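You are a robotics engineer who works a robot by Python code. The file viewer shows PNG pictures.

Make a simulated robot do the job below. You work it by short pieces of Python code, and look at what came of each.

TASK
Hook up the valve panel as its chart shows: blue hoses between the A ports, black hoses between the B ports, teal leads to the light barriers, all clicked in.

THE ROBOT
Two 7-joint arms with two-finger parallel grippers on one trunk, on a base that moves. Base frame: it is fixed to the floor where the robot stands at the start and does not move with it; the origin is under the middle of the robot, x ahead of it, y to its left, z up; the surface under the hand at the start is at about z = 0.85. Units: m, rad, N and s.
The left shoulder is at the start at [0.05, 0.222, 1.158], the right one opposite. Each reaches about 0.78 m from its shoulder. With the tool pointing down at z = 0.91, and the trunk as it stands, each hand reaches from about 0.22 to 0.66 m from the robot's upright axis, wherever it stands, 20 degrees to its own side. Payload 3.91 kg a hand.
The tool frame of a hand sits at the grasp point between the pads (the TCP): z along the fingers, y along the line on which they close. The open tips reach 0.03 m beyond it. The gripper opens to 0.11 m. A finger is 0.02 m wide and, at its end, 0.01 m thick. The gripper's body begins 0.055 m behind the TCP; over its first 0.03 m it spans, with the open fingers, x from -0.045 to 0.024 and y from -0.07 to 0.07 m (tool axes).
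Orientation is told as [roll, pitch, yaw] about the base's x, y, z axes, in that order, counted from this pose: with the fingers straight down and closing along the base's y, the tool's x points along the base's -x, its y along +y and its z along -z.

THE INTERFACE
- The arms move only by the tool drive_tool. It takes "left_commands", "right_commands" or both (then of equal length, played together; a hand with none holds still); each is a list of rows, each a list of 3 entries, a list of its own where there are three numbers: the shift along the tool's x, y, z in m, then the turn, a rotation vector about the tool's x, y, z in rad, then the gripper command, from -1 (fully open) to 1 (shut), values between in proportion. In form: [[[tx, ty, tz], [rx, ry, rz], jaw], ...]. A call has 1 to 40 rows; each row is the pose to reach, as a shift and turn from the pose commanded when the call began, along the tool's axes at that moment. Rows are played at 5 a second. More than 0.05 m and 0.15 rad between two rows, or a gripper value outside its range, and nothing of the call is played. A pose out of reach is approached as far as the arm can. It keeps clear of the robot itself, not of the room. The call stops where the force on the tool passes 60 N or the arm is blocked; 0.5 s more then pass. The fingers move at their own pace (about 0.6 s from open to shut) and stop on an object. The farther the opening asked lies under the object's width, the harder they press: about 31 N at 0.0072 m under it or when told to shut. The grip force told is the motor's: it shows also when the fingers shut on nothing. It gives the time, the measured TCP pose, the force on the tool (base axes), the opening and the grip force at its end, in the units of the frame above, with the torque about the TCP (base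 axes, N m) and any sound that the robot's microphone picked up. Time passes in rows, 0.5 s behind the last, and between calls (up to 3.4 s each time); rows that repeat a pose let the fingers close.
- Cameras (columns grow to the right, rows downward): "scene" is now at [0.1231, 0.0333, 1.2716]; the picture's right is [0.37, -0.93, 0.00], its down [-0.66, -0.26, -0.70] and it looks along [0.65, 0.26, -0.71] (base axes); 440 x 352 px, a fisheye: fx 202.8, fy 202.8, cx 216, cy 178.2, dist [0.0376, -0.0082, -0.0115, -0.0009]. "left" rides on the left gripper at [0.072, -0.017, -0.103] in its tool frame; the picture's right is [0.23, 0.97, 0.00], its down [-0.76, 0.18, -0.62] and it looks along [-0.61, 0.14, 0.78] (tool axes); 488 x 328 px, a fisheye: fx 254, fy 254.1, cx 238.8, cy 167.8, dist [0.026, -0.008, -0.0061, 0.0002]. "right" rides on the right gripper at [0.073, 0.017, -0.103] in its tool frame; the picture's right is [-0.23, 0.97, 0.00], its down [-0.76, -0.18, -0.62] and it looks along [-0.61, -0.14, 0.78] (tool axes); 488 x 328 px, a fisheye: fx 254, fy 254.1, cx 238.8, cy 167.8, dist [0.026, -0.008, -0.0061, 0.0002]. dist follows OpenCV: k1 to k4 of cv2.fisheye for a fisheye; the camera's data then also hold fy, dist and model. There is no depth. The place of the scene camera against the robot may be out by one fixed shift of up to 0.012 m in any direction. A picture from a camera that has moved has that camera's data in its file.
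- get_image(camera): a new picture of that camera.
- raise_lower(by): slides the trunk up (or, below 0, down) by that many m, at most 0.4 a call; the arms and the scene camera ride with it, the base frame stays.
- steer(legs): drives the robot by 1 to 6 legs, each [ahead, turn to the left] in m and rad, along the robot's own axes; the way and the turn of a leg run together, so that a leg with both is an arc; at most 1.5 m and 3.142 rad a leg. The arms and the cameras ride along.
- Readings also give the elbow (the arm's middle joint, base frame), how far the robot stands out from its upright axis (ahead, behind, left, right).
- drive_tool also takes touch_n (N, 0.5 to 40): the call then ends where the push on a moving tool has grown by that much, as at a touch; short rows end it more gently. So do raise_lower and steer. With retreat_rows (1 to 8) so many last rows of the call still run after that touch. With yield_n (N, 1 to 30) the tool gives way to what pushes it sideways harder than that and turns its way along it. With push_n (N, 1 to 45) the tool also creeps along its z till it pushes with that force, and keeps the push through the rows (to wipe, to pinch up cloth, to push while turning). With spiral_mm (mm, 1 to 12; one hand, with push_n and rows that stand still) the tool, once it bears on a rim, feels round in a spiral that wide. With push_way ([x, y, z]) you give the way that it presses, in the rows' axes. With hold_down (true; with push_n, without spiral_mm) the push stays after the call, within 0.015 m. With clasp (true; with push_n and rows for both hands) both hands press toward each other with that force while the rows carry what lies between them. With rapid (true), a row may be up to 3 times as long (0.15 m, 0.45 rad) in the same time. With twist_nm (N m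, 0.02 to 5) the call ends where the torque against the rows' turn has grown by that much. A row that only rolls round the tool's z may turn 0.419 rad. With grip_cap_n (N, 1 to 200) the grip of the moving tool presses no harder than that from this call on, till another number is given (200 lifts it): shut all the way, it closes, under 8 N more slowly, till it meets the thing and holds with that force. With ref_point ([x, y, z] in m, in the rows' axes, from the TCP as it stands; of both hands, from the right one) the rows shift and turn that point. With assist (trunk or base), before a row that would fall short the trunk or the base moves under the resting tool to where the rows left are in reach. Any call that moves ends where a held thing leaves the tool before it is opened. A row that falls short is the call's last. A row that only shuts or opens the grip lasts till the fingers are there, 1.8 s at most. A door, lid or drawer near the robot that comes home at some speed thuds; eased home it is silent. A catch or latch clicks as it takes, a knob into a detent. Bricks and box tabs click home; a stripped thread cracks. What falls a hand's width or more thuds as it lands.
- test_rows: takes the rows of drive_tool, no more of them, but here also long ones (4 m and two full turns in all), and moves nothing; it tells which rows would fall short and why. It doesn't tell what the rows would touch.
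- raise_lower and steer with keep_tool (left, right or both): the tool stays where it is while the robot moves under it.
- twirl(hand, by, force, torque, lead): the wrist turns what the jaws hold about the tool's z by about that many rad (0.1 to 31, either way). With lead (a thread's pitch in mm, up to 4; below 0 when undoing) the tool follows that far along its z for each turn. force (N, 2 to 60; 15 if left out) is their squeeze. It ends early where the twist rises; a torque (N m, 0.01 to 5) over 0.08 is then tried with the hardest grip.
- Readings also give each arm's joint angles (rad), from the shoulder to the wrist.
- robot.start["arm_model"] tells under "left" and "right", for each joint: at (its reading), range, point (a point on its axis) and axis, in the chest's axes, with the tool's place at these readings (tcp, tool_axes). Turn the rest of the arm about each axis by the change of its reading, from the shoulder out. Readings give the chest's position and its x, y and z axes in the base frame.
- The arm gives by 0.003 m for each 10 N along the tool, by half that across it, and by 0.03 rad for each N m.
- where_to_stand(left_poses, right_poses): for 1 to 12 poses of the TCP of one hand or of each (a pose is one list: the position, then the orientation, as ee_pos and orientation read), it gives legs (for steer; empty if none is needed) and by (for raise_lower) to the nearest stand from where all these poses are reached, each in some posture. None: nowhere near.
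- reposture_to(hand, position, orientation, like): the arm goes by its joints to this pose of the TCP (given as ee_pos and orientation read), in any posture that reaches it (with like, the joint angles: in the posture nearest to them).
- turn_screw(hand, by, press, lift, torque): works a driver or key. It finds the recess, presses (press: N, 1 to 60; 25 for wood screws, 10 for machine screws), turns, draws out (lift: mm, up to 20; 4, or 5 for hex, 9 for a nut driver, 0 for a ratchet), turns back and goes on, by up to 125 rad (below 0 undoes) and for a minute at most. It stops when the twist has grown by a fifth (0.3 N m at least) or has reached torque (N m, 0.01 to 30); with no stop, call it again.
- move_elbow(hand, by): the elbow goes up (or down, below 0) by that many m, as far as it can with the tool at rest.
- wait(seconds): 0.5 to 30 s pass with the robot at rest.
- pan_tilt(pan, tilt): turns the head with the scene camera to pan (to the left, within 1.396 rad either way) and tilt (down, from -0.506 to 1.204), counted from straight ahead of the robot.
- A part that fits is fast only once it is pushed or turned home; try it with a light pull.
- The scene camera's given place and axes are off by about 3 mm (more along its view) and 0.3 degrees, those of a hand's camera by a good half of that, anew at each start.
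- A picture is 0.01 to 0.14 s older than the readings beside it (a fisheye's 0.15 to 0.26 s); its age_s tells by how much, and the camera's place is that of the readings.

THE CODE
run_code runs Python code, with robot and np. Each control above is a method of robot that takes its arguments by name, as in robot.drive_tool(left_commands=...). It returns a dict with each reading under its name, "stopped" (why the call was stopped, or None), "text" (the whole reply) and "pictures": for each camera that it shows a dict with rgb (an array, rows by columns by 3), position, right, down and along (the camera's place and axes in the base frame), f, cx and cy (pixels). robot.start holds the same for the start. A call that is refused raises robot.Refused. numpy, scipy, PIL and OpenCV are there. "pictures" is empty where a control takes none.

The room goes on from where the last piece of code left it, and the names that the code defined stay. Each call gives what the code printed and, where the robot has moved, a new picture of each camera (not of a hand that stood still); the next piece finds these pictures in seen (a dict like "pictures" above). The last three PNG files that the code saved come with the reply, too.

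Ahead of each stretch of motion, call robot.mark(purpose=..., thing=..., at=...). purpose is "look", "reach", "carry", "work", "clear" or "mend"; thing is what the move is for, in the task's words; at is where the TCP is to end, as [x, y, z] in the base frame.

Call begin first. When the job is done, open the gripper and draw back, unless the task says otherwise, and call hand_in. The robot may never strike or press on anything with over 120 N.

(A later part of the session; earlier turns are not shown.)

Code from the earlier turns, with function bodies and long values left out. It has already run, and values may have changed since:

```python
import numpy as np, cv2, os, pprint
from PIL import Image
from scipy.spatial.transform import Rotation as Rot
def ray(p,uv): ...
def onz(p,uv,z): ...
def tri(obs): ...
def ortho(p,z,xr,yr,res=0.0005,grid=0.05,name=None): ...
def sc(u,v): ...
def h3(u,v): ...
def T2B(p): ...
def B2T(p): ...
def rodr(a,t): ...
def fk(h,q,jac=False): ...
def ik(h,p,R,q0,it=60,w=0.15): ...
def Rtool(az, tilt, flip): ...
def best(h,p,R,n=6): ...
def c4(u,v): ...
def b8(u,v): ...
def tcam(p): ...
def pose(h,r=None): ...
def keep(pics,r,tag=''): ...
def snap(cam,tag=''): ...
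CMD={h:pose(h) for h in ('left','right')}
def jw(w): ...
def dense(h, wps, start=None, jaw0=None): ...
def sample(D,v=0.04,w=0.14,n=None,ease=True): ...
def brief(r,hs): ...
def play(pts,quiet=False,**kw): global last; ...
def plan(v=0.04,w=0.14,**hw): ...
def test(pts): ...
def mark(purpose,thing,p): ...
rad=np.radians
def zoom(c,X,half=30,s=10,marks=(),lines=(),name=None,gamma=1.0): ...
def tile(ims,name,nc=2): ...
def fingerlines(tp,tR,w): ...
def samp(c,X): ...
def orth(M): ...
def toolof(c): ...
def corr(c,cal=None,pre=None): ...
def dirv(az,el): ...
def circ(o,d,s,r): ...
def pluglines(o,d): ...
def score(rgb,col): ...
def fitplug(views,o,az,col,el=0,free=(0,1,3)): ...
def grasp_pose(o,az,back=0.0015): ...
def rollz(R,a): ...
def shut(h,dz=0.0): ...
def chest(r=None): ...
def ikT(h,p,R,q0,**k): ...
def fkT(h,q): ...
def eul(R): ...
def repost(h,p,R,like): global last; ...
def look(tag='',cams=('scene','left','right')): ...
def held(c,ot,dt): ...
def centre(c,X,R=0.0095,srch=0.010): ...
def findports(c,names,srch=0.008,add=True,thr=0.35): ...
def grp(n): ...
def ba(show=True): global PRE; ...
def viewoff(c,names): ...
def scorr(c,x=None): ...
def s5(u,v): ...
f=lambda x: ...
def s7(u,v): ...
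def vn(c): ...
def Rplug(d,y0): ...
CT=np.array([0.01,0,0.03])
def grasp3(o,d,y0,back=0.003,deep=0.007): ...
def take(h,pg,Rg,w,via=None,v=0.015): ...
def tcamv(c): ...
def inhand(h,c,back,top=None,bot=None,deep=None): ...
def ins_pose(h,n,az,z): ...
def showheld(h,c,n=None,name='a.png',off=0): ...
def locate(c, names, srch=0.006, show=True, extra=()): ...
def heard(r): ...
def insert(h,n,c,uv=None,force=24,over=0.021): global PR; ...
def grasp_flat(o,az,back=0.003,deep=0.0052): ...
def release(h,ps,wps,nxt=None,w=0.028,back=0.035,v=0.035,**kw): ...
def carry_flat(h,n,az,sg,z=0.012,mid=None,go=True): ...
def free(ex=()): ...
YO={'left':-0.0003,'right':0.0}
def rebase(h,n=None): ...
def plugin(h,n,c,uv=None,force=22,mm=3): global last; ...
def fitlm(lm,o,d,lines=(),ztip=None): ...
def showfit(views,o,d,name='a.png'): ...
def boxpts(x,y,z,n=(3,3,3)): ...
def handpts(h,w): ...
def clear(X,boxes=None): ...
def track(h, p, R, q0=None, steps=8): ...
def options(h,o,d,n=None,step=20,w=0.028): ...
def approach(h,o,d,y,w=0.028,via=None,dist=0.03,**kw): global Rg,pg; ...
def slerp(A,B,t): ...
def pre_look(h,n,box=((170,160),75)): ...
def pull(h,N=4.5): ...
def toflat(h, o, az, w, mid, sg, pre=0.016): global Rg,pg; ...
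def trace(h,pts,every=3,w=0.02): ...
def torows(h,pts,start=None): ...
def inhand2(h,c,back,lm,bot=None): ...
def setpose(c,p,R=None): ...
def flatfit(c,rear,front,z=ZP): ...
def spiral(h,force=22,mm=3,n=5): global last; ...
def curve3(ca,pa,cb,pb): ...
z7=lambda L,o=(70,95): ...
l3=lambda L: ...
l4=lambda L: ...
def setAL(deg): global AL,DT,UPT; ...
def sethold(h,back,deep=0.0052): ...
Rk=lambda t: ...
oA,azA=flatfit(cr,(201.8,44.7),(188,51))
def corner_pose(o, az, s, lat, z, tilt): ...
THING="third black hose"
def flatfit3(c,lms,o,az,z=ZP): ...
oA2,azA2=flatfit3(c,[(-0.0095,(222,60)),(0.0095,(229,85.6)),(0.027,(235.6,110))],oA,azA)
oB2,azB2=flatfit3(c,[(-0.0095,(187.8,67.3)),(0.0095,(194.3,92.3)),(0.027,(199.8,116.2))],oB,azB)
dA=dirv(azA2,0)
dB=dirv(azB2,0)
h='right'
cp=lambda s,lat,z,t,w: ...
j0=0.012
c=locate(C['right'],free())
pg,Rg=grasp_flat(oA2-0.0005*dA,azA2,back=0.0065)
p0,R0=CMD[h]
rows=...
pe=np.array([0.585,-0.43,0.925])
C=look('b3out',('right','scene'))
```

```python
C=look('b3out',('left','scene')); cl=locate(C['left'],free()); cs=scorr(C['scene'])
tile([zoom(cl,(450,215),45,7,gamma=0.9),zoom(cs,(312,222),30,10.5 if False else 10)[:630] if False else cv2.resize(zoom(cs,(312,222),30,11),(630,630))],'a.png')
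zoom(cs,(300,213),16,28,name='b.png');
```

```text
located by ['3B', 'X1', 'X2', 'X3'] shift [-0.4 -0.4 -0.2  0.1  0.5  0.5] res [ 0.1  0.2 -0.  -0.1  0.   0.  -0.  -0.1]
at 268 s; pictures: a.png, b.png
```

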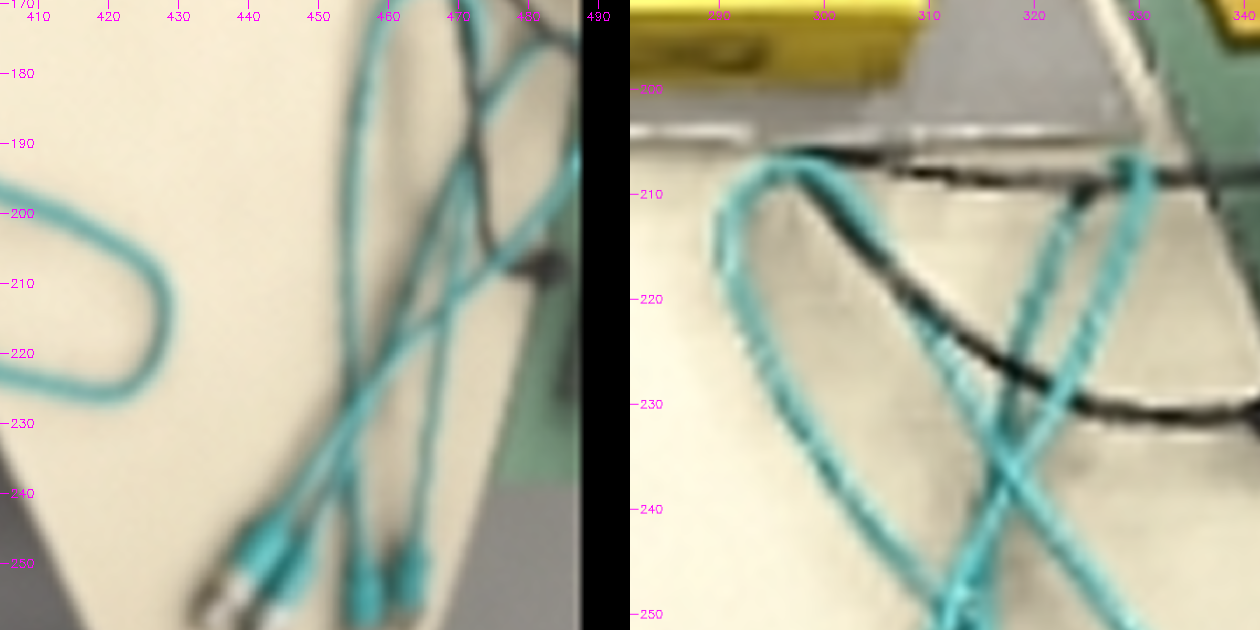

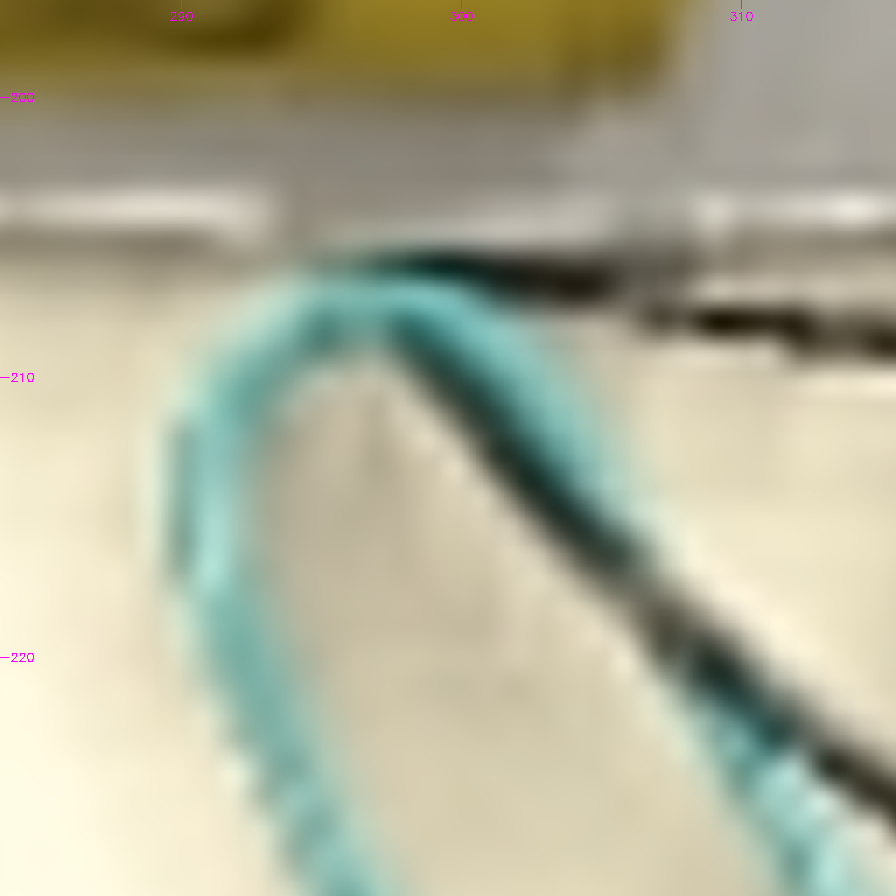

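```python
tile([zoom(cl,(450,205),55,6,gamma=0.9),zoom(cs,(320,243),41,8)[:660,:660] if False else cv2.resize(zoom(cs,(320,243),44,8),(660,660))],'a.png')
for uv in [(317,237),(313,251),(297,208),(329,207),(304,268),(314,271),(334,272),(342,268),(344,231)]:
    print(uv,[onz(cs,np.array(uv,float),z)[:2].round(3) for z in (0.858,0.875,0.89)])
```

```text
(317, 237) [array([ 0.51 , -0.261]), array([ 0.499, -0.251]), array([ 0.49 , -0.242])]
(313, 251) [array([ 0.471, -0.239]), array([ 0.462, -0.23 ]), array([ 0.454, -0.222])]
(297, 208) [array([ 0.606, -0.228]), array([ 0.592, -0.22 ]), array([ 0.579, -0.212])]
(329, 207) [array([ 0.608, -0.331]), array([ 0.593, -0.318]), array([ 0.581, -0.307])]
(304, 268) [array([ 0.429, -0.206]), array([ 0.422, -0.198]), array([ 0.416, -0.192])]
(314, 271) [array([ 0.42 , -0.229]), array([ 0.413, -0.22 ]), array([ 0.407, -0.213])]
(334, 272) [array([ 0.411, -0.279]), array([ 0.405, -0.269]), array([ 0.399, -0.259])]
(342, 268) [array([ 0.418, -0.304]), array([ 0.411, -0.292]), array([ 0.405, -0.282])]
(344, 231) [array([ 0.522, -0.349]), array([ 0.511, -0.335]), array([ 0.501, -0.323])]
at 268 s; pictures: a.png
```

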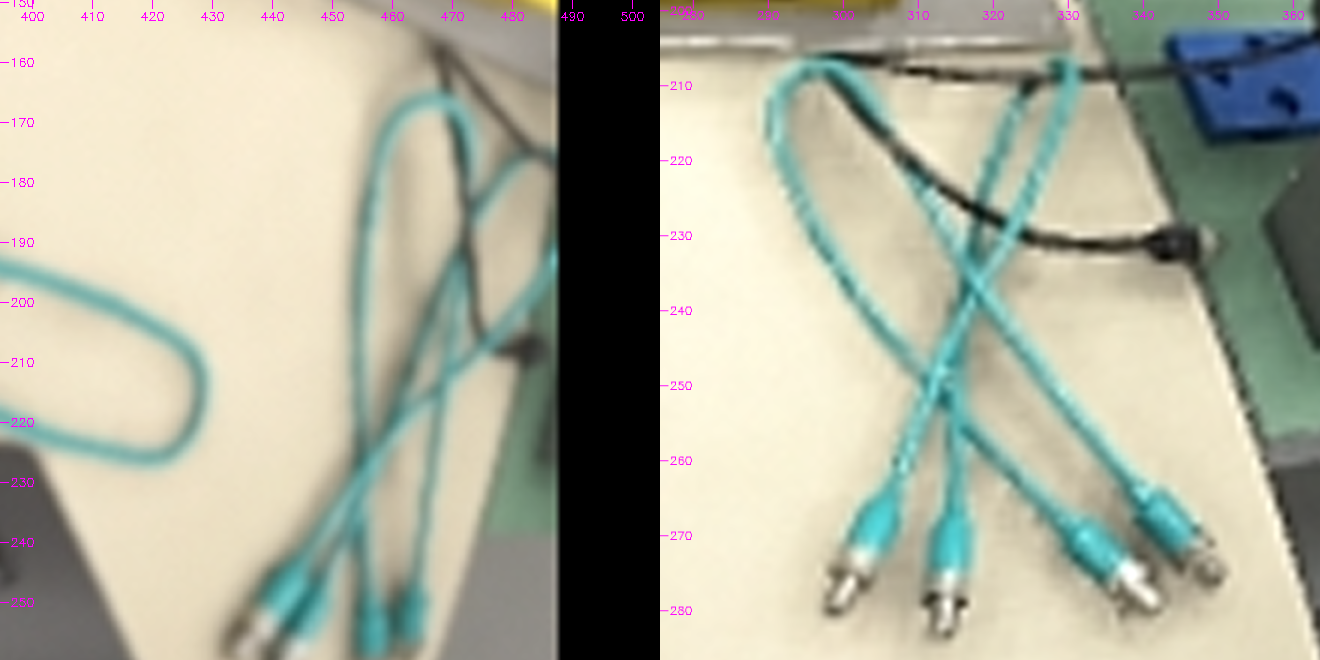

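```python
print('T4top'); A=curve3(cs,[(308,260),(313,248.5),(317.5,238),(322.5,228),(327,217)],cl,[(441,248),(448,237),(455,227),(462,219),(470,212),(479,203),(487,192)])
print('T4low'); B=curve3(cs,[(314.5,262),(315,252),(316.5,235),(319,222),(323,212)],cl,[(446,250),(452,237),(458,223),(464,207),(470,193),(476,183),(483,176)])
print('T3right'); D=curve3(cs,[(337,262),(327,250),(320,241),(312,228),(304,213)],cl,[(464,245),(466,230),(468,215),(470,200),(472,185),(473,172),(469,166)])
print('T3left'); E=curve3(cs,[(328,266),(319,257),(309,247),(298,233),(291,217)],cl,[(456,250),(456,235),(455,220),(455,200),(456,185),(459,172),(465,166)])
print('B'); Bk=curve3(cs,[(333,231),(320,228),(309,220),(301,212)],cl,[(478,209),(474,203),(473,190),(471,175),(469,165),(467,157)])
```

```text
T4top
[ 0.45  -0.222  0.856] err px 0.1 at 50
[ 0.478 -0.24   0.859] err px 0.0 at 114
[ 0.501 -0.255  0.868] err px 0.0 at 169
[ 0.523 -0.272  0.878] err px 0.0 at 223
[ 0.55  -0.291  0.886] err px 0.1 at 284
T4low
[ 0.443 -0.237  0.855] err px 0.0 at 36
[ 0.469 -0.245  0.856] err px 0.1 at 83
[ 0.519 -0.264  0.853] err px 0.0 at 172
[ 0.559 -0.283  0.855] err px 0.0 at 241
[ 0.586 -0.301  0.863] err px 0.1 at 290
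T3right
[ 0.435 -0.294  0.861] err px 0.7 at 0
[ 0.464 -0.269  0.871] err px 0.0 at 43
[ 0.488 -0.255  0.875] err px 0.0 at 84
[ 0.525 -0.244  0.877] err px 0.0 at 153
[ 0.572 -0.233  0.878] err px 0.0 at 242
T3left
[ 0.428 -0.268  0.858] err px 0.0 at 7
[ 0.453 -0.249  0.86 ] err px 0.0 at 44
[ 0.482 -0.23   0.86 ] err px 0.0 at 93
[ 0.525 -0.212  0.857] err px 0.0 at 169
[ 0.574 -0.203  0.859] err px 0.0 at 258
B
[ 0.538 -0.329  0.837] err px 0.0 at 64
[ 0.528 -0.269  0.872] err px 0.8 at 40
[ 0.543 -0.237  0.886] err px 0.0 at 82
[ 0.573 -0.224  0.881] err px 0.0 at 175
at 268 s; pictures: none, as the robot has not moved
```

```python
Rp=Rtool(rad(-5),rad(25),1); EDGE=np.array([-0.01,0,0.03])
pp=np.array([0.477,-0.2435,0.857])-Rp@EDGE; print(pp)
wl=[(np.array([0.50,-0.05,1.0]),slerp(CMD['left'][1],Rp,0.6),jw(0.016)),(pp+[0,0.01,0.07],Rp,jw(0.008)),(pp+[0,0,0.04],Rp,jw(0.008))]
pts=plan(v=0.04,left=wl); t=test(pts); trace('left',pts['left'],4)
if 'every row' in t['text']:
    mark("reach","teal leads, to hold them down",pp); r=play(pts)
    C=look('pin',('left','scene')); c=locate(C['left'],free())
    tgt=pp+Rp@EDGE
    zoom(c,tgt+[0.015,0,0],70,7,lines=[A,B,D,E]+fingerlines(pp,Rp,0.008),name='a.png')
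```

```text
[ 0.4734 -0.2432  0.8884]
15 rows: left hand would fall short: row 14, 15 (row 14: joint 2 at its end (1 is at the shoulder); short by 0.023 m and 0.0 rad; no clear posture reaches the last pose from here; it does with the tool turned by [-0.14, -0.209, -0.07] rad about the base axes; with assist the robot looks for a place from which the rows are in reach)
1 [0.528 0.226 1.038] [ 2.08  1.25 -1.94  2.42  1.2  -1.3  -1.91] 0.000 elbow [0.28 0.48 1.2 ]
5 [0.514 0.073 1.02 ] [ 1.97  0.61 -1.85  2.32  1.23 -1.39 -1.4 ] 0.000 elbow [0.42 0.36 1.25]
9 [ 0.496 -0.08   0.996] [ 1.87  0.05 -1.78  1.96  1.3  -1.43 -1.24] 0.000 elbow [0.47 0.2  1.24]
13 [ 0.474 -0.228  0.963] [ 1.72 -0.37 -1.74  1.39  1.31 -1.45 -1.35] 0.047 elbow [0.45 0.07 1.19]
15 [ 0.473 -0.243  0.928] [ 1.54 -0.37 -1.73  1.3   1.15 -1.49 -1.39] 0.083 elbow [0.45 0.07 1.14]
at 268 s; pictures: scene
```

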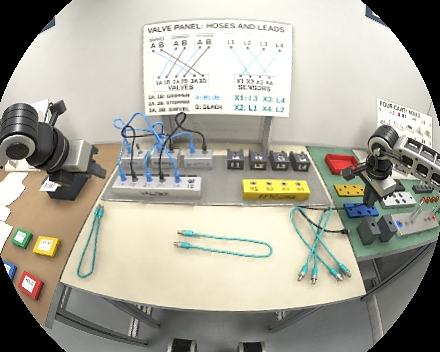

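```python
def reach(h,wp,v=0.05):
    pts=plan(v=v,**{h:wp}); t=robot.test_rows(**{h+'_commands':torows(h,pts[h])}); return t['text'].split('\n')[0][:170]
P=np.array([0.48,-0.2455,0.857])
for az,tilt,flip in [(-114,25,0),(-114,35,0),(-114,45,0),(-90,25,0),(-90,35,0),(-90,45,0),(-45,40,1),(-45,55,1),(-25,50,1),(-60,40,1)]:
    R=Rtool(rad(az),rad(tilt),flip); E_=np.array([0.01 if flip==0 else -0.01,0,0.03]); p=P-R@E_
    print(az,tilt,flip,reach('left',[(np.array([0.50,-0.05,1.0]),slerp(CMD['left'][1],R,0.6),0.8),(p+[0,0.01,0.06],R,0.8),(p,R,0.8)]))
```

```text
-114 25 0 every row is in reach
-114 35 0 every row is in reach
-114 45 0 every row is in reach
-90 25 0 every row is in reach
-90 35 0 every row is in reach
-90 45 0 every row is in reach
-45 40 1 every row is in reach
-45 55 1 every row is in reach
-25 50 1 every row is in reach
-60 40 1 every row is in reach
at 268 s; pictures: scene
```

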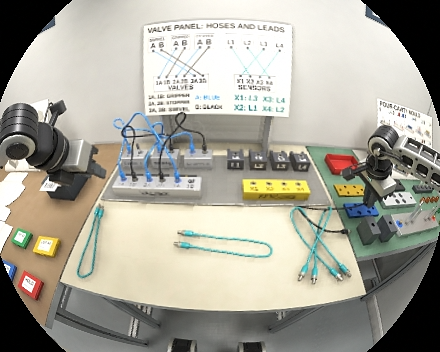

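```python
Rp=Rtool(rad(-114),rad(28),0)
pp=np.array([0.4835,-0.2415,0.857])-Rp@CT; print(pp)
wl=[(np.array([0.50,-0.03,1.0]),slerp(CMD['left'][1],Rp,0.65),jw(0.024)),(pp+[0,0.02,0.07],Rp,jw(0.024)),(pp+[0,0,0.035],Rp,jw(0.024))]
pts=plan(v=0.04,left=wl); pts['left']=[(p,R,jw(0.024)) for p,R,j in pts['left']]; t=test(pts)
if 'every row' in t['text']:
    mark("reach","teal leads, to hold them down",pp); r=play(pts)
    C=look('pin',('left','scene')); c=locate(C['left'],free())
    zoom(c,pp+Rp@CT,70,7,lines=[A,B,D,E]+fingerlines(pp,Rp,0.024),name='a.png')
```

```text
[ 0.4856 -0.2367  0.8882]
15 rows: every row is in reach
left p [ 0.4859 -0.2339  0.9227] dp [ 0.3  2.8 -0.5] dR [-0.003  0.009 -0.002] F [ 0.  -0.2 -0.2] w 0.0245 g 0.1 q [ 1.56 -0.19 -1.76  1.24  1.93 -0.99 -0.67]
t 271.7 chest [ 0.1263 -0.016   1.1496] stopped None ["left joints allow a turn about the tool's z of: [2.269, -4.014]"]
no ports seen
at 272 s; pictures: scene, left, a.png
```

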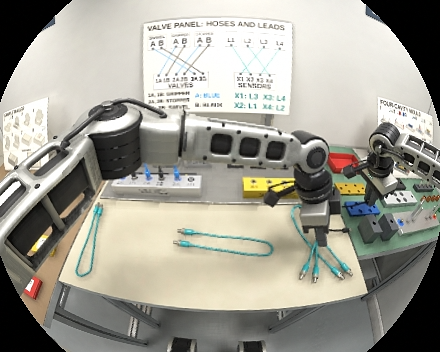

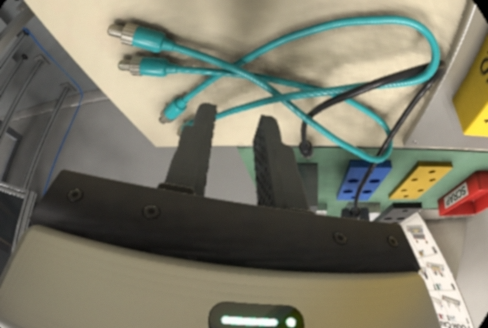

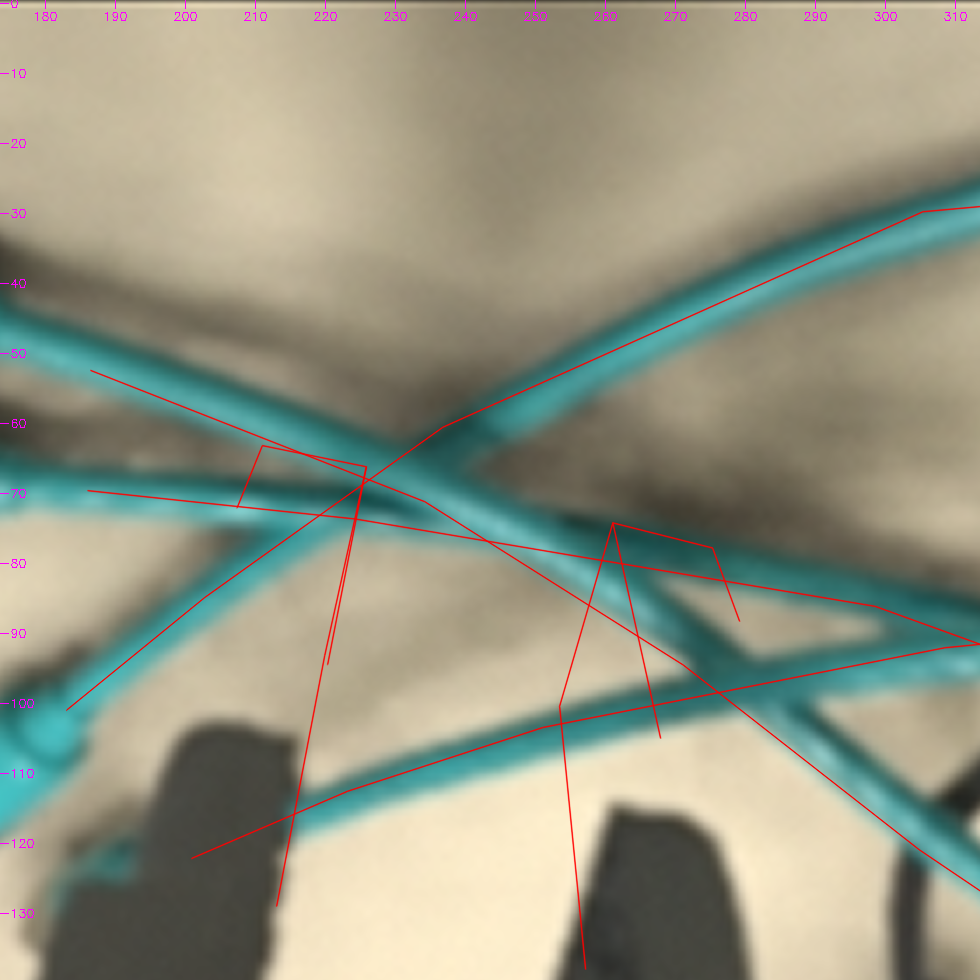

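```python
pp=np.array([0.486,-0.2435,0.857])-Rp@CT
mark("work","teal leads, held down",pp)
r=play({'left':[(pp+[0,0,z],Rp,jw(0.024)) for z in (0.024,0.014,0.008)]},quiet=True)
r=robot.drive_tool(left_commands=[[[0,0,0],[0,0,0],float(jw(0.024))]]*6,push_n=8,push_way=list(map(float,Rp.T@[0,0,-1.])),hold_down=True); last=r; brief(r,['left'])
CMD['left']=pose('left'); print('edge',CMD['left'][0]+Rp@CT)
```

```text
left p [ 0.4883 -0.2359  0.8898] dp [ 0.2  2.8 -6.4] dR [-0.005  0.006 -0.003] F [0.2 1.2 5.9] w 0.0244 g 0.0 q [ 1.48 -0.21 -1.79  1.19  1.89 -0.96 -0.71]
t 274.1 chest [ 0.126  -0.0158  1.1496] stopped None ["left joints allow a turn about the tool's z of: [2.269, -4.014]"]
edge [ 0.4862 -0.2407  0.8586]
at 274 s; pictures: scene, left
```

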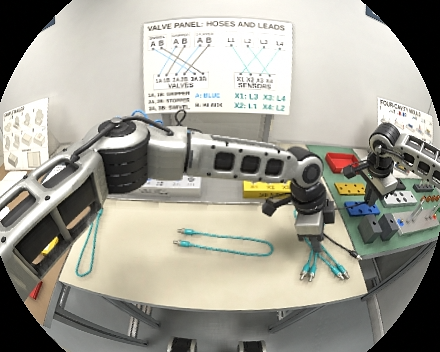

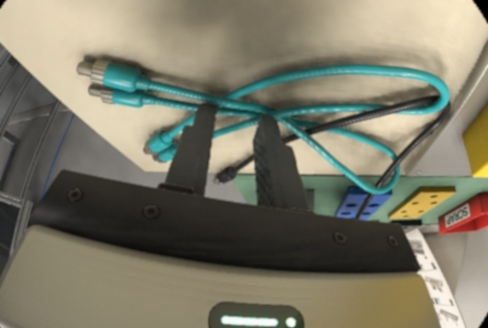

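```python
R1=Rtool(rad(-70),rad(35),0); R2=Rtool(rad(-60),rad(50),0)
wp=[(np.array([0.63,-0.44,1.02]),R1,1),(np.array([0.70,-0.42,1.14]),R2,1)]
print(reach('right',wp+[(np.array([0.76,-0.36,1.28]),R2,1)]))
pts=plan(v=0.02,right=wp); 
mark("carry",THING+" out of the teal loops",wp[-1][0]); r=play(pts,touch_n=7)
print(B2T(r['left_contact_force']))
C=look('b3out2',('left','scene'))
Image.fromarray(cv2.resize(C['left']['rgb'],None,fx=2,fy=2,interpolation=cv2.INTER_CUBIC)).save('b.png')
zoom(C['scene'],(335,195),95,5,name='a.png');
```

```text
every row is in reach
right p [ 0.6997 -0.4202  1.1355] dp [-0.3 -0.2 -4.5] dR [-0.001  0.003  0.001] F [ 0.3  0.5 -0.6] w 0.0123 g 30.9 q [ 1.91  0.79 -1.73  1.42 -2.23  1.71 -1.61]
t 285.1 chest [ 0.1259 -0.0158  1.1496] stopped None ["right joints allow a turn about the tool's z of: [4.887, -1.396]"]
[0.0536 1.0184 7.2   ]
at 285 s; pictures: scene, right, b.png, a.png
```

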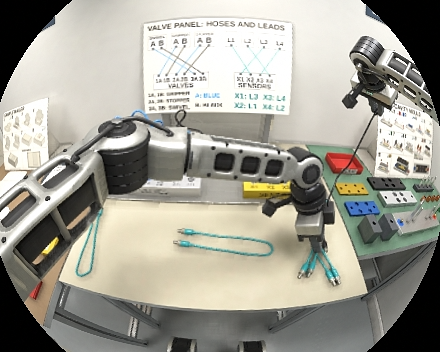

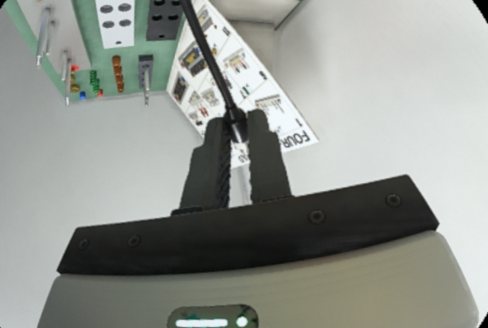

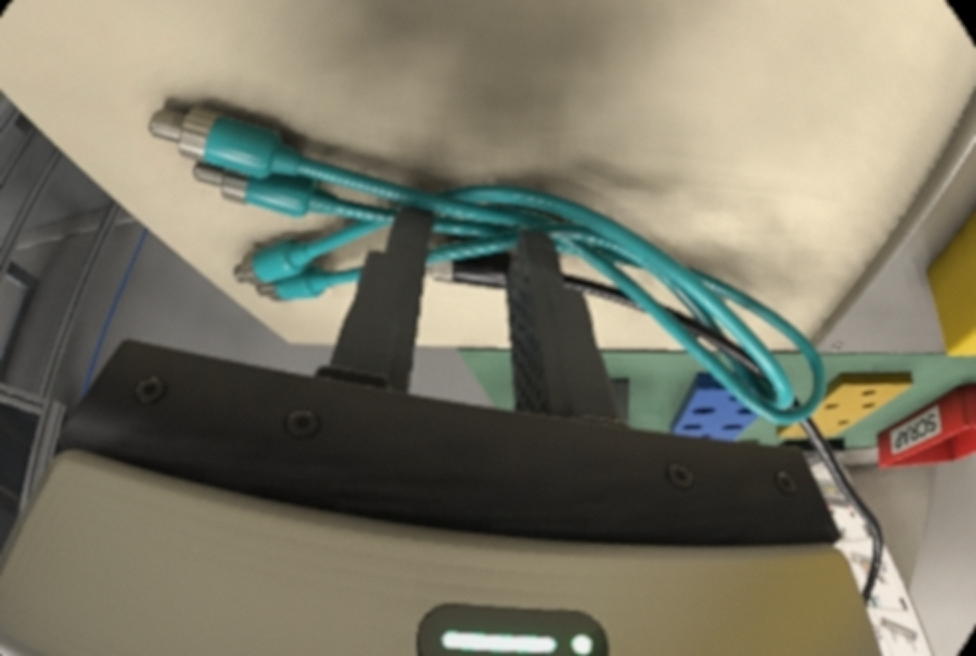

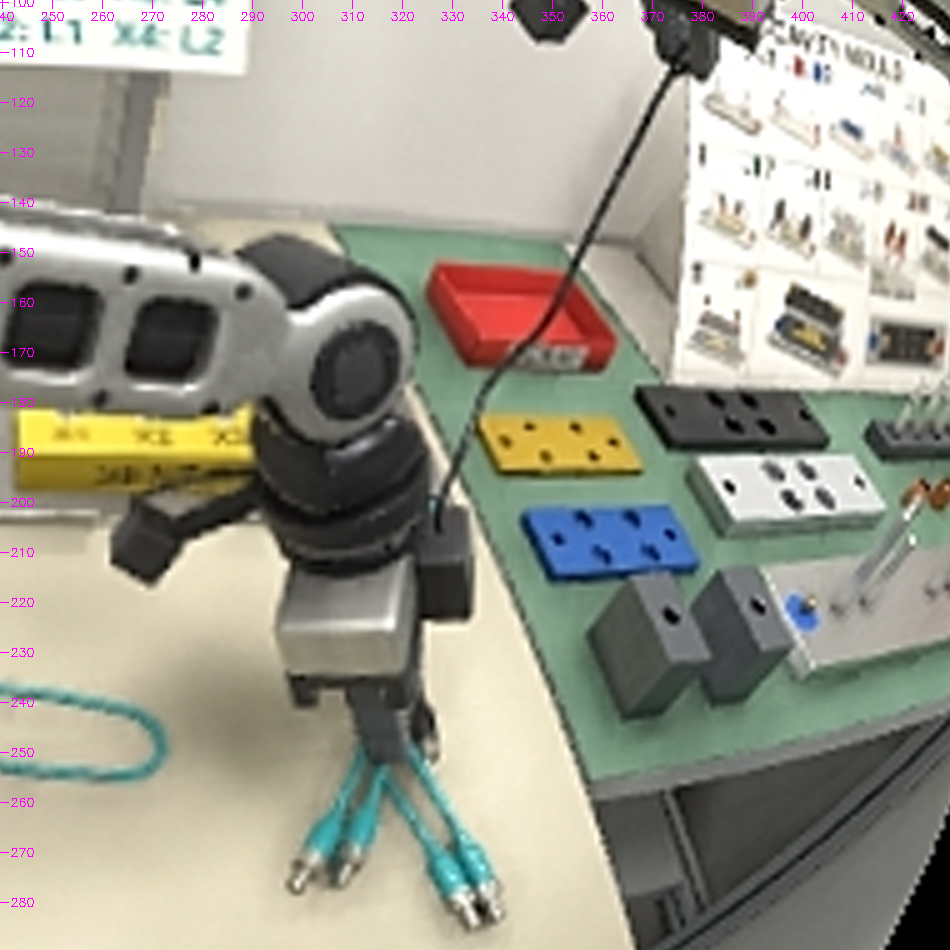

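```python
R3=Rtool(rad(-60),rad(60),0)
wp=[(np.array([0.74,-0.38,1.23]),R2,1),(np.array([0.76,-0.35,1.315]),R3,1)]
print(reach('right',wp))
pts=plan(v=0.02,right=wp); 
mark("carry",THING+" out of the teal loops",wp[-1][0]); r=play(pts,touch_n=7)
print(B2T(r['left_contact_force']))
C=look('b3out3',('left','scene'))
Image.fromarray(cv2.resize(C['left']['rgb'],None,fx=2,fy=2,interpolation=cv2.INTER_CUBIC)).save('b.png')
zoom(C['scene'],(335,170),120,4,name='a.png');
```

```text
every row is in reach
right p [ 0.7598 -0.3479  1.3131] dp [-0.2  2.1 -1.9] dR [-0.003 -0.     0.001] F [-0.7  1.6 -0.3] w 0.0123 g 30.9 q [ 2.1   0.23 -1.74  0.63 -2.27  1.66 -1.96]
t 293.6 chest [ 0.1258 -0.0157  1.1496] stopped None ["right joints allow a turn about the tool's z of: [5.061, -1.047]"]
[0.367  0.6288 8.2   ]
at 294 s; pictures: scene, right, b.png, a.png
```

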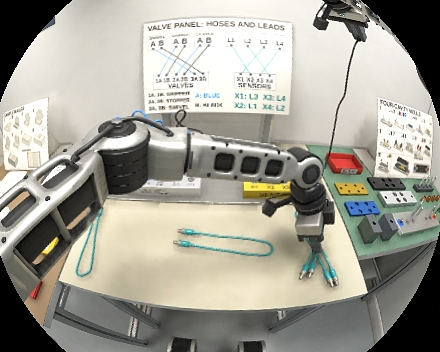

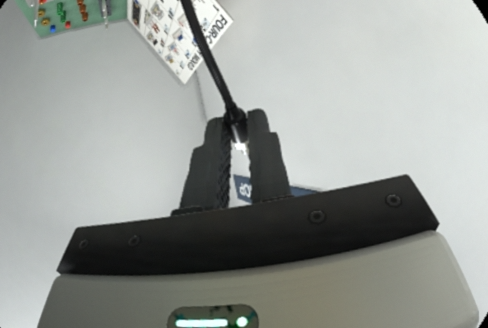

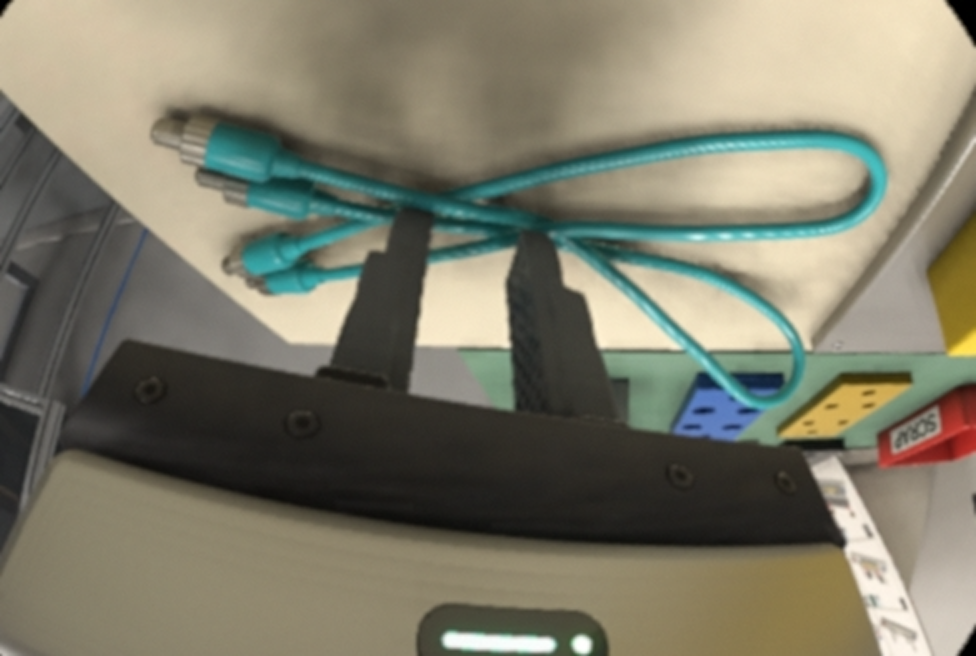

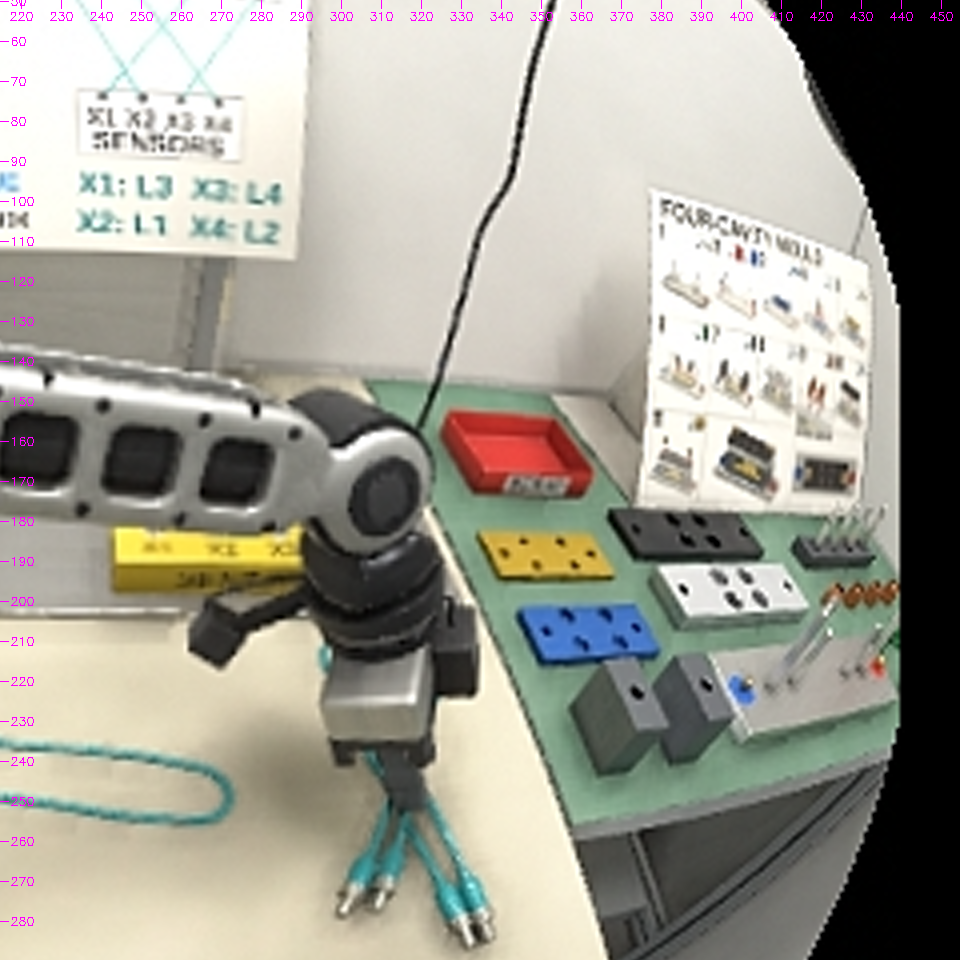

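```python
pL,RL=CMD['left']; Rw=Rtool(0,rad(35),1)
wl=[(pL+[0,0.01,0.05],RL,jw(0.024)),(np.array([0.50,-0.05,1.01]),slerp(RL,Rw,0.35),jw(0.024)),(np.array([0.52,0.26,1.04]),Rw,jw(0.024))]
R4=Rtool(rad(-70),rad(55),0)
wr=[(np.array([0.73,-0.33,1.345]),R3,1),(np.array([0.69,-0.25,1.35]),R4,1)]
pts=plan(v=0.04,left=wl,right=wr); t=test(pts)
if 'every row' in t['text']:
    mark("clear","teal leads",wl[-1][0]); r=play(pts)
C=look('b3hang',('left','right','scene'))
Image.fromarray(cv2.resize(C['scene']['rgb'],None,fx=3,fy=3,interpolation=cv2.INTER_CUBIC)).save('b.png')
showheld('right',C['right'])
```

```text
16 rows: every row is in reach
left p [0.5173 0.2576 1.0374] dp [-2.7 -2.4 -2.6] dR [ 0.006 -0.004 -0.003] F [-0.1 -0.3 -0.1] w 0.0245 g 0.1 q [ 2.1   1.41 -1.93  2.44  1.21 -1.31 -2.05]
right p [ 0.69   -0.2478  1.3473] dp [ 0.   2.2 -2.7] dR [-0.005  0.006  0.004] F [-0.3  0.3  0.2] w 0.0123 g 30.9 q [ 2.2   0.03 -1.71  0.58 -2.19  2.02 -1.84]
t 302.3 chest [ 0.1263 -0.0169  1.1507] stopped None ["left joints allow a turn about the tool's z of: [0.873, -5.061]", "right joints allow a turn about the tool's z of: [4.712, -1.222]"]
at 304 s; pictures: scene, right, left, b.png, a.png
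```

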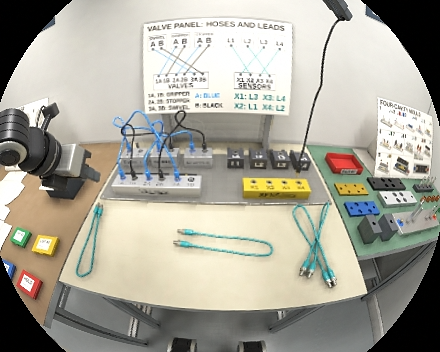

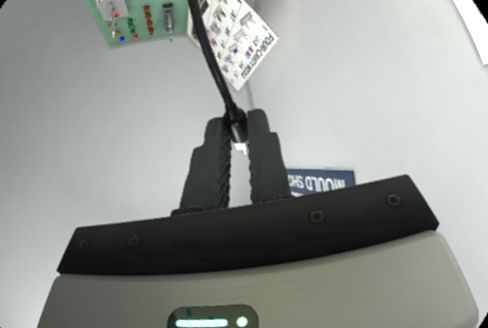

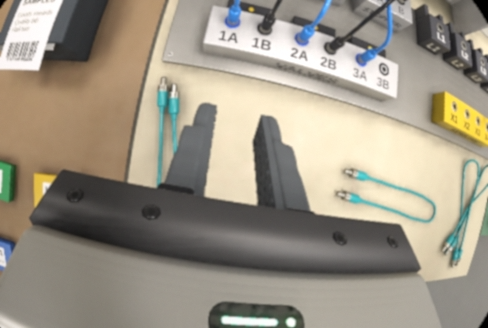

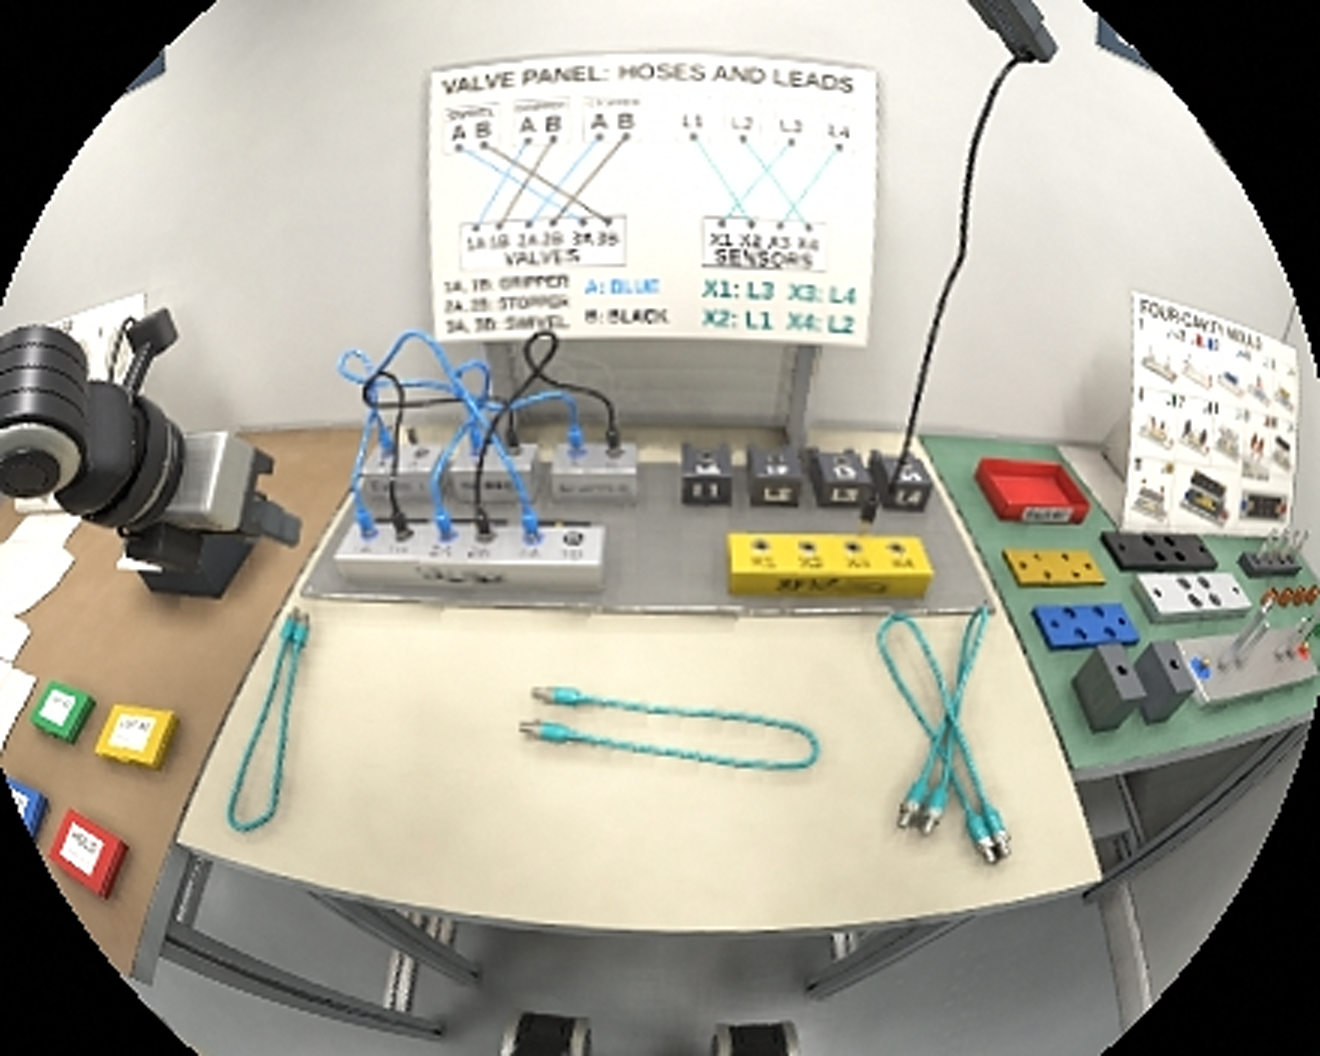

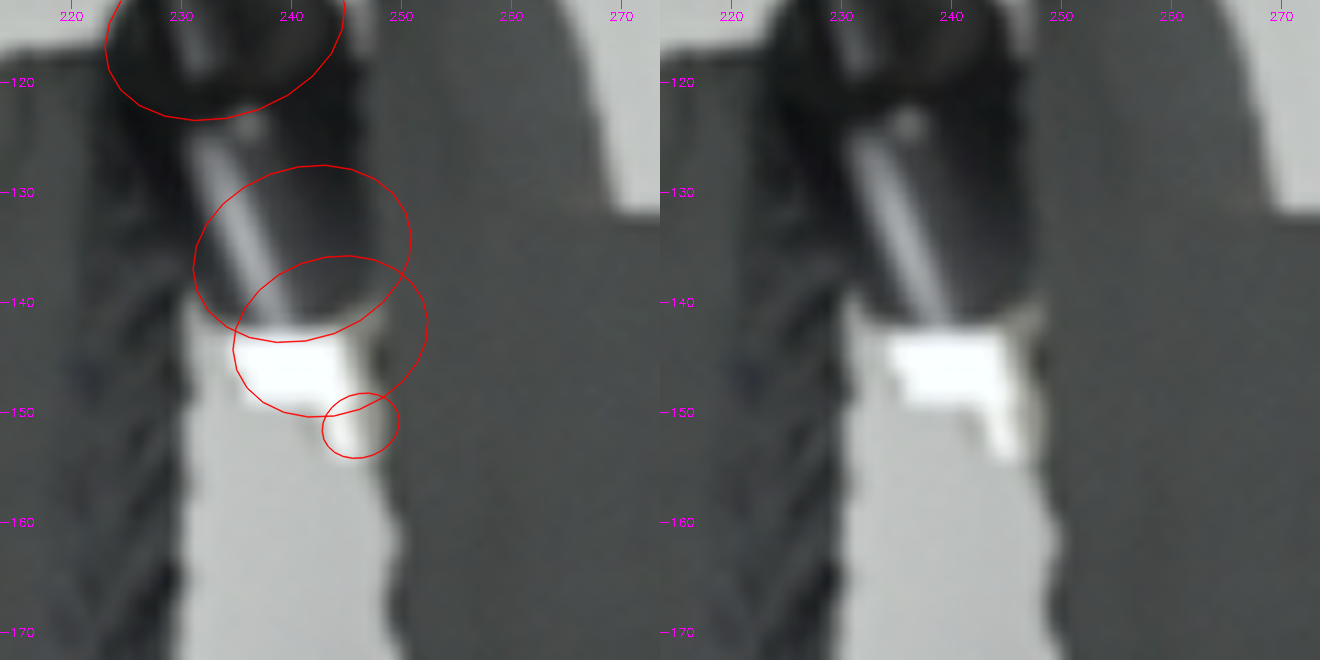

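```python
h='right'; setAL(20); sethold(h,0.0065)
pi_,Ri=ins_pose(h,'3B',rad(10),0.013); pg,Rg=CMD[h]; print(pi_)
rv=Rot.from_matrix(Rg.T@Ri).as_rotvec(); print(rv)
Rk=lambda t:Rg@Rot.from_rotvec(rv*t).as_matrix()
wp=[(np.array([0.615,-0.13,1.345]),Rk(0.35),1),(np.array([0.585,-0.04,1.28]),Rk(0.55),1),(np.array([0.58,0.02,1.1]),Rk(0.8),1),(np.array([0.60,0.055,0.98]),Rk(0.98),1),(pi_,Ri,1)]
pts=plan(v=0.024,right=wp); t=test(pts); trace(h,pts[h],3)
print([round(clear(handpts(h,0.0125)@R.T+p),3) for p,R,j in pts[h][-6:]])
```

```text
[0.6419 0.0618 0.9428]
[-0.2658  1.5159  2.0193]
29 rows: every row is in reach
1 [ 0.681 -0.24   1.35 ] [ 2.24  0.03 -1.76  0.6  -2.06  1.98 -1.73] 0.027 elbow [ 0.41 -0.23  1.33]
4 [ 0.645 -0.188  1.349] [ 2.4   0.05 -1.93  0.75 -1.54  1.98 -1.2 ] 0.013 elbow [ 0.38 -0.24  1.37]
7 [ 0.614 -0.128  1.345] [ 2.46  0.11 -1.82  0.95 -1.34  1.92 -0.65] 0.000 elbow [ 0.36 -0.26  1.38]
10 [ 0.592 -0.071  1.313] [ 2.47  0.17 -1.75  1.23 -1.28  1.74 -0.16] 0.000 elbow [ 0.36 -0.27  1.38]
13 [ 0.584 -0.028  1.258] [ 2.44  0.22 -1.75  1.52 -1.35  1.48  0.31] 0.000 elbow [ 0.37 -0.29  1.37]
16 [ 0.581 -0.005  1.192] [ 2.38  0.23 -1.82  1.77 -1.56  1.27  0.76] 0.000 elbow [ 0.38 -0.29  1.36]
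19 [0.58  0.013 1.125] [ 2.29  0.18 -1.91  1.94 -1.87  1.17  1.24] 0.000 elbow [ 0.4  -0.28  1.34]
22 [0.583 0.033 1.057] [ 2.13  0.07 -2.01  2.   -2.27  1.23  1.73] 0.000 elbow [ 0.43 -0.25  1.3 ]
25 [0.596 0.052 0.992] [ 1.89 -0.05 -2.12  1.91 -2.62  1.37  2.09] 0.000 elbow [ 0.46 -0.21  1.23]
28 [0.637 0.061 0.946] [ 1.73 -0.09 -2.2   1.69 -2.79  1.31  2.18] 0.000 elbow [ 0.47 -0.2   1.18]
29 [0.642 0.062 0.943] [ 1.71 -0.09 -2.2   1.67 -2.8   1.3   2.17] 0.000 elbow [ 0.47 -0.2   1.18]
[np.float64(0.085), np.float64(0.065), np.float64(0.045), np.float64(0.025), np.float64(0.016), np.float64(0.015)]
at 308 s; pictures: scene
```

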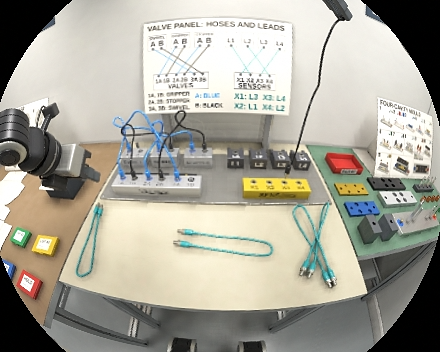

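```python
for az in (0,20,30,40):
    pi_,Ri=ins_pose(h,'3B',rad(az),0.013); rv=Rot.from_matrix(Rg.T@Ri).as_rotvec()
    Rk=lambda t:Rg@Rot.from_rotvec(rv*t).as_matrix()
    wp=[(np.array([0.615,-0.13,1.345]),Rk(0.35),1),(np.array([0.585,-0.04,1.28]),Rk(0.55),1),(np.array([0.58,0.01,1.1]),Rk(0.8),1),(pi_-0.045*Ri[:,2]+[0,0,0.022],Rk(0.98),1),(pi_,Ri,1)]
    pts=plan(v=0.024,right=wp); print(az); t=test(pts); trace(h,pts[h],14)
    print(round(clear(handpts(h,0.024)@Ri.T+pi_-[0,0,0.024]),4))
```

```text
0
29 rows: every row is in reach
1 [ 0.682 -0.241  1.35 ] [ 2.24  0.03 -1.76  0.61 -2.06  1.98 -1.72] 0.027 elbow [ 0.41 -0.23  1.33]
15 [ 0.582 -0.017  1.211] [ 2.41  0.19 -1.81  1.7  -1.52  1.41  0.74] 0.000 elbow [ 0.37 -0.28  1.37]
29 [0.641 0.066 0.943] [ 1.74 -0.23 -2.24  1.56 -2.6   1.4   2.25] 0.000 elbow [ 0.46 -0.16  1.19]
0.0037
20
29 rows: every row is in reach
1 [ 0.681 -0.24   1.35 ] [ 2.24  0.03 -1.76  0.59 -2.06  1.98 -1.74] 0.027 elbow [ 0.41 -0.23  1.33]
15 [ 0.582 -0.016  1.213] [ 2.38  0.3  -1.78  1.72 -1.43  1.26  0.47] 0.000 elbow [ 0.38 -0.31  1.36]
29 [0.643 0.057 0.943] [ 1.89 -0.14 -2.41  1.74 -2.83  1.09  2.41] 0.023 elbow [ 0.46 -0.19  1.23]
0.0037
30
28 rows: right hand would fall short: row 24, 25, 26, 27, 28 (row 24: joint 5 at its end (1 is at the shoulder); short by 0.008 m and 0.035 rad; another posture of the arm reaches the last pose; with assist the robot looks for a place from which the rows are in reach)
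1 [ 0.681 -0.24   1.35 ] [ 2.24  0.03 -1.76  0.59 -2.05  1.98 -1.74] 0.028 elbow [ 0.41 -0.23  1.33]
15 [ 0.581 -0.011  1.2  ] [ 2.35  0.36 -1.79  1.75 -1.4   1.15  0.39] 0.000 elbow [ 0.38 -0.33  1.35]
28 [0.645 0.053 0.943] [ 1.78  0.08 -2.3   1.79 -2.83  0.96  2.23] 0.129 elbow [ 0.47 -0.25  1.2 ]
0.0037
40
28 rows: right hand would fall short: row 27, 28 (row 27: joint 5 at its end (1 is at the shoulder); short by 0.006 m and 0.0 rad; another posture of the arm reaches the last pose; with assist the robot looks for a place from which the rows are in reach)
1 [ 0.681 -0.24   1.35 ] [ 2.24  0.02 -1.76  0.58 -2.05  1.98 -1.75] 0.028 elbow [ 0.41 -0.23  1.33]
15 [ 0.581 -0.01   1.199] [ 2.32  0.39 -1.79  1.73 -1.31  1.1   0.22] 0.000 elbow [ 0.38 -0.34  1.34]
28 [0.648 0.049 0.943] [ 0.82  0.33 -1.15  1.76 -2.83  0.74  0.74] 0.055 elbow [ 0.39 -0.32  0.96]
0.0037
at 308 s; pictures: scene
```

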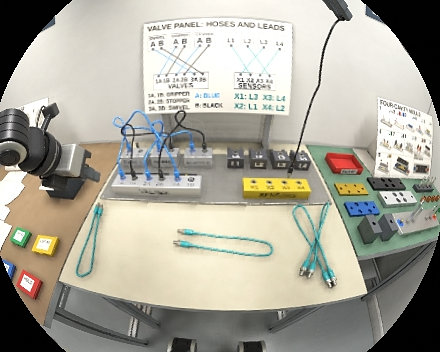

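```python
pi_,Ri=ins_pose(h,'3B',rad(2),0.014); rv=Rot.from_matrix(Rg.T@Ri).as_rotvec()
Rk=lambda t:Rg@Rot.from_rotvec(rv*t).as_matrix()
wp=[(np.array([0.615,-0.13,1.345]),Rk(0.35),1),(np.array([0.585,-0.04,1.28]),Rk(0.55),1),(np.array([0.58,0.01,1.1]),Rk(0.8),1),(pi_-0.045*Ri[:,2]+[0,0,0.022],Rk(0.98),1),(pi_,Ri,1)]
pts=plan(v=0.021,right=wp); t=test(pts)
if 'every row' in t['text']:
    mark("carry",THING+" to 3B",pi_); r=play(pts); c=pre_look(h,'3B')
```

```text
32 rows: every row is in reach
right p [0.6409 0.0679 0.9396] dp [-0.5  2.4 -4.2] dR [-0.006  0.    -0.   ] F [-1.3  0.2  1.1] w 0.0123 g 30.4 q [ 1.76 -0.23 -2.26  1.58 -2.61  1.37  2.26]
t 315.0 chest [ 0.1264 -0.0169  1.1509] stopped None ["right joints allow a turn about the tool's z of: [1.047, -5.411]"]
located by ['X1', 'L1', 'L2', 'L3'] shift [ 2.3 -0.   0.8 -0.7 -3.   0.5] res [-0.3  0.1  0.2 -0.1  0.2 -0.1 -0.2 -0.1]
at 315 s; pictures: scene, right, a.png
```

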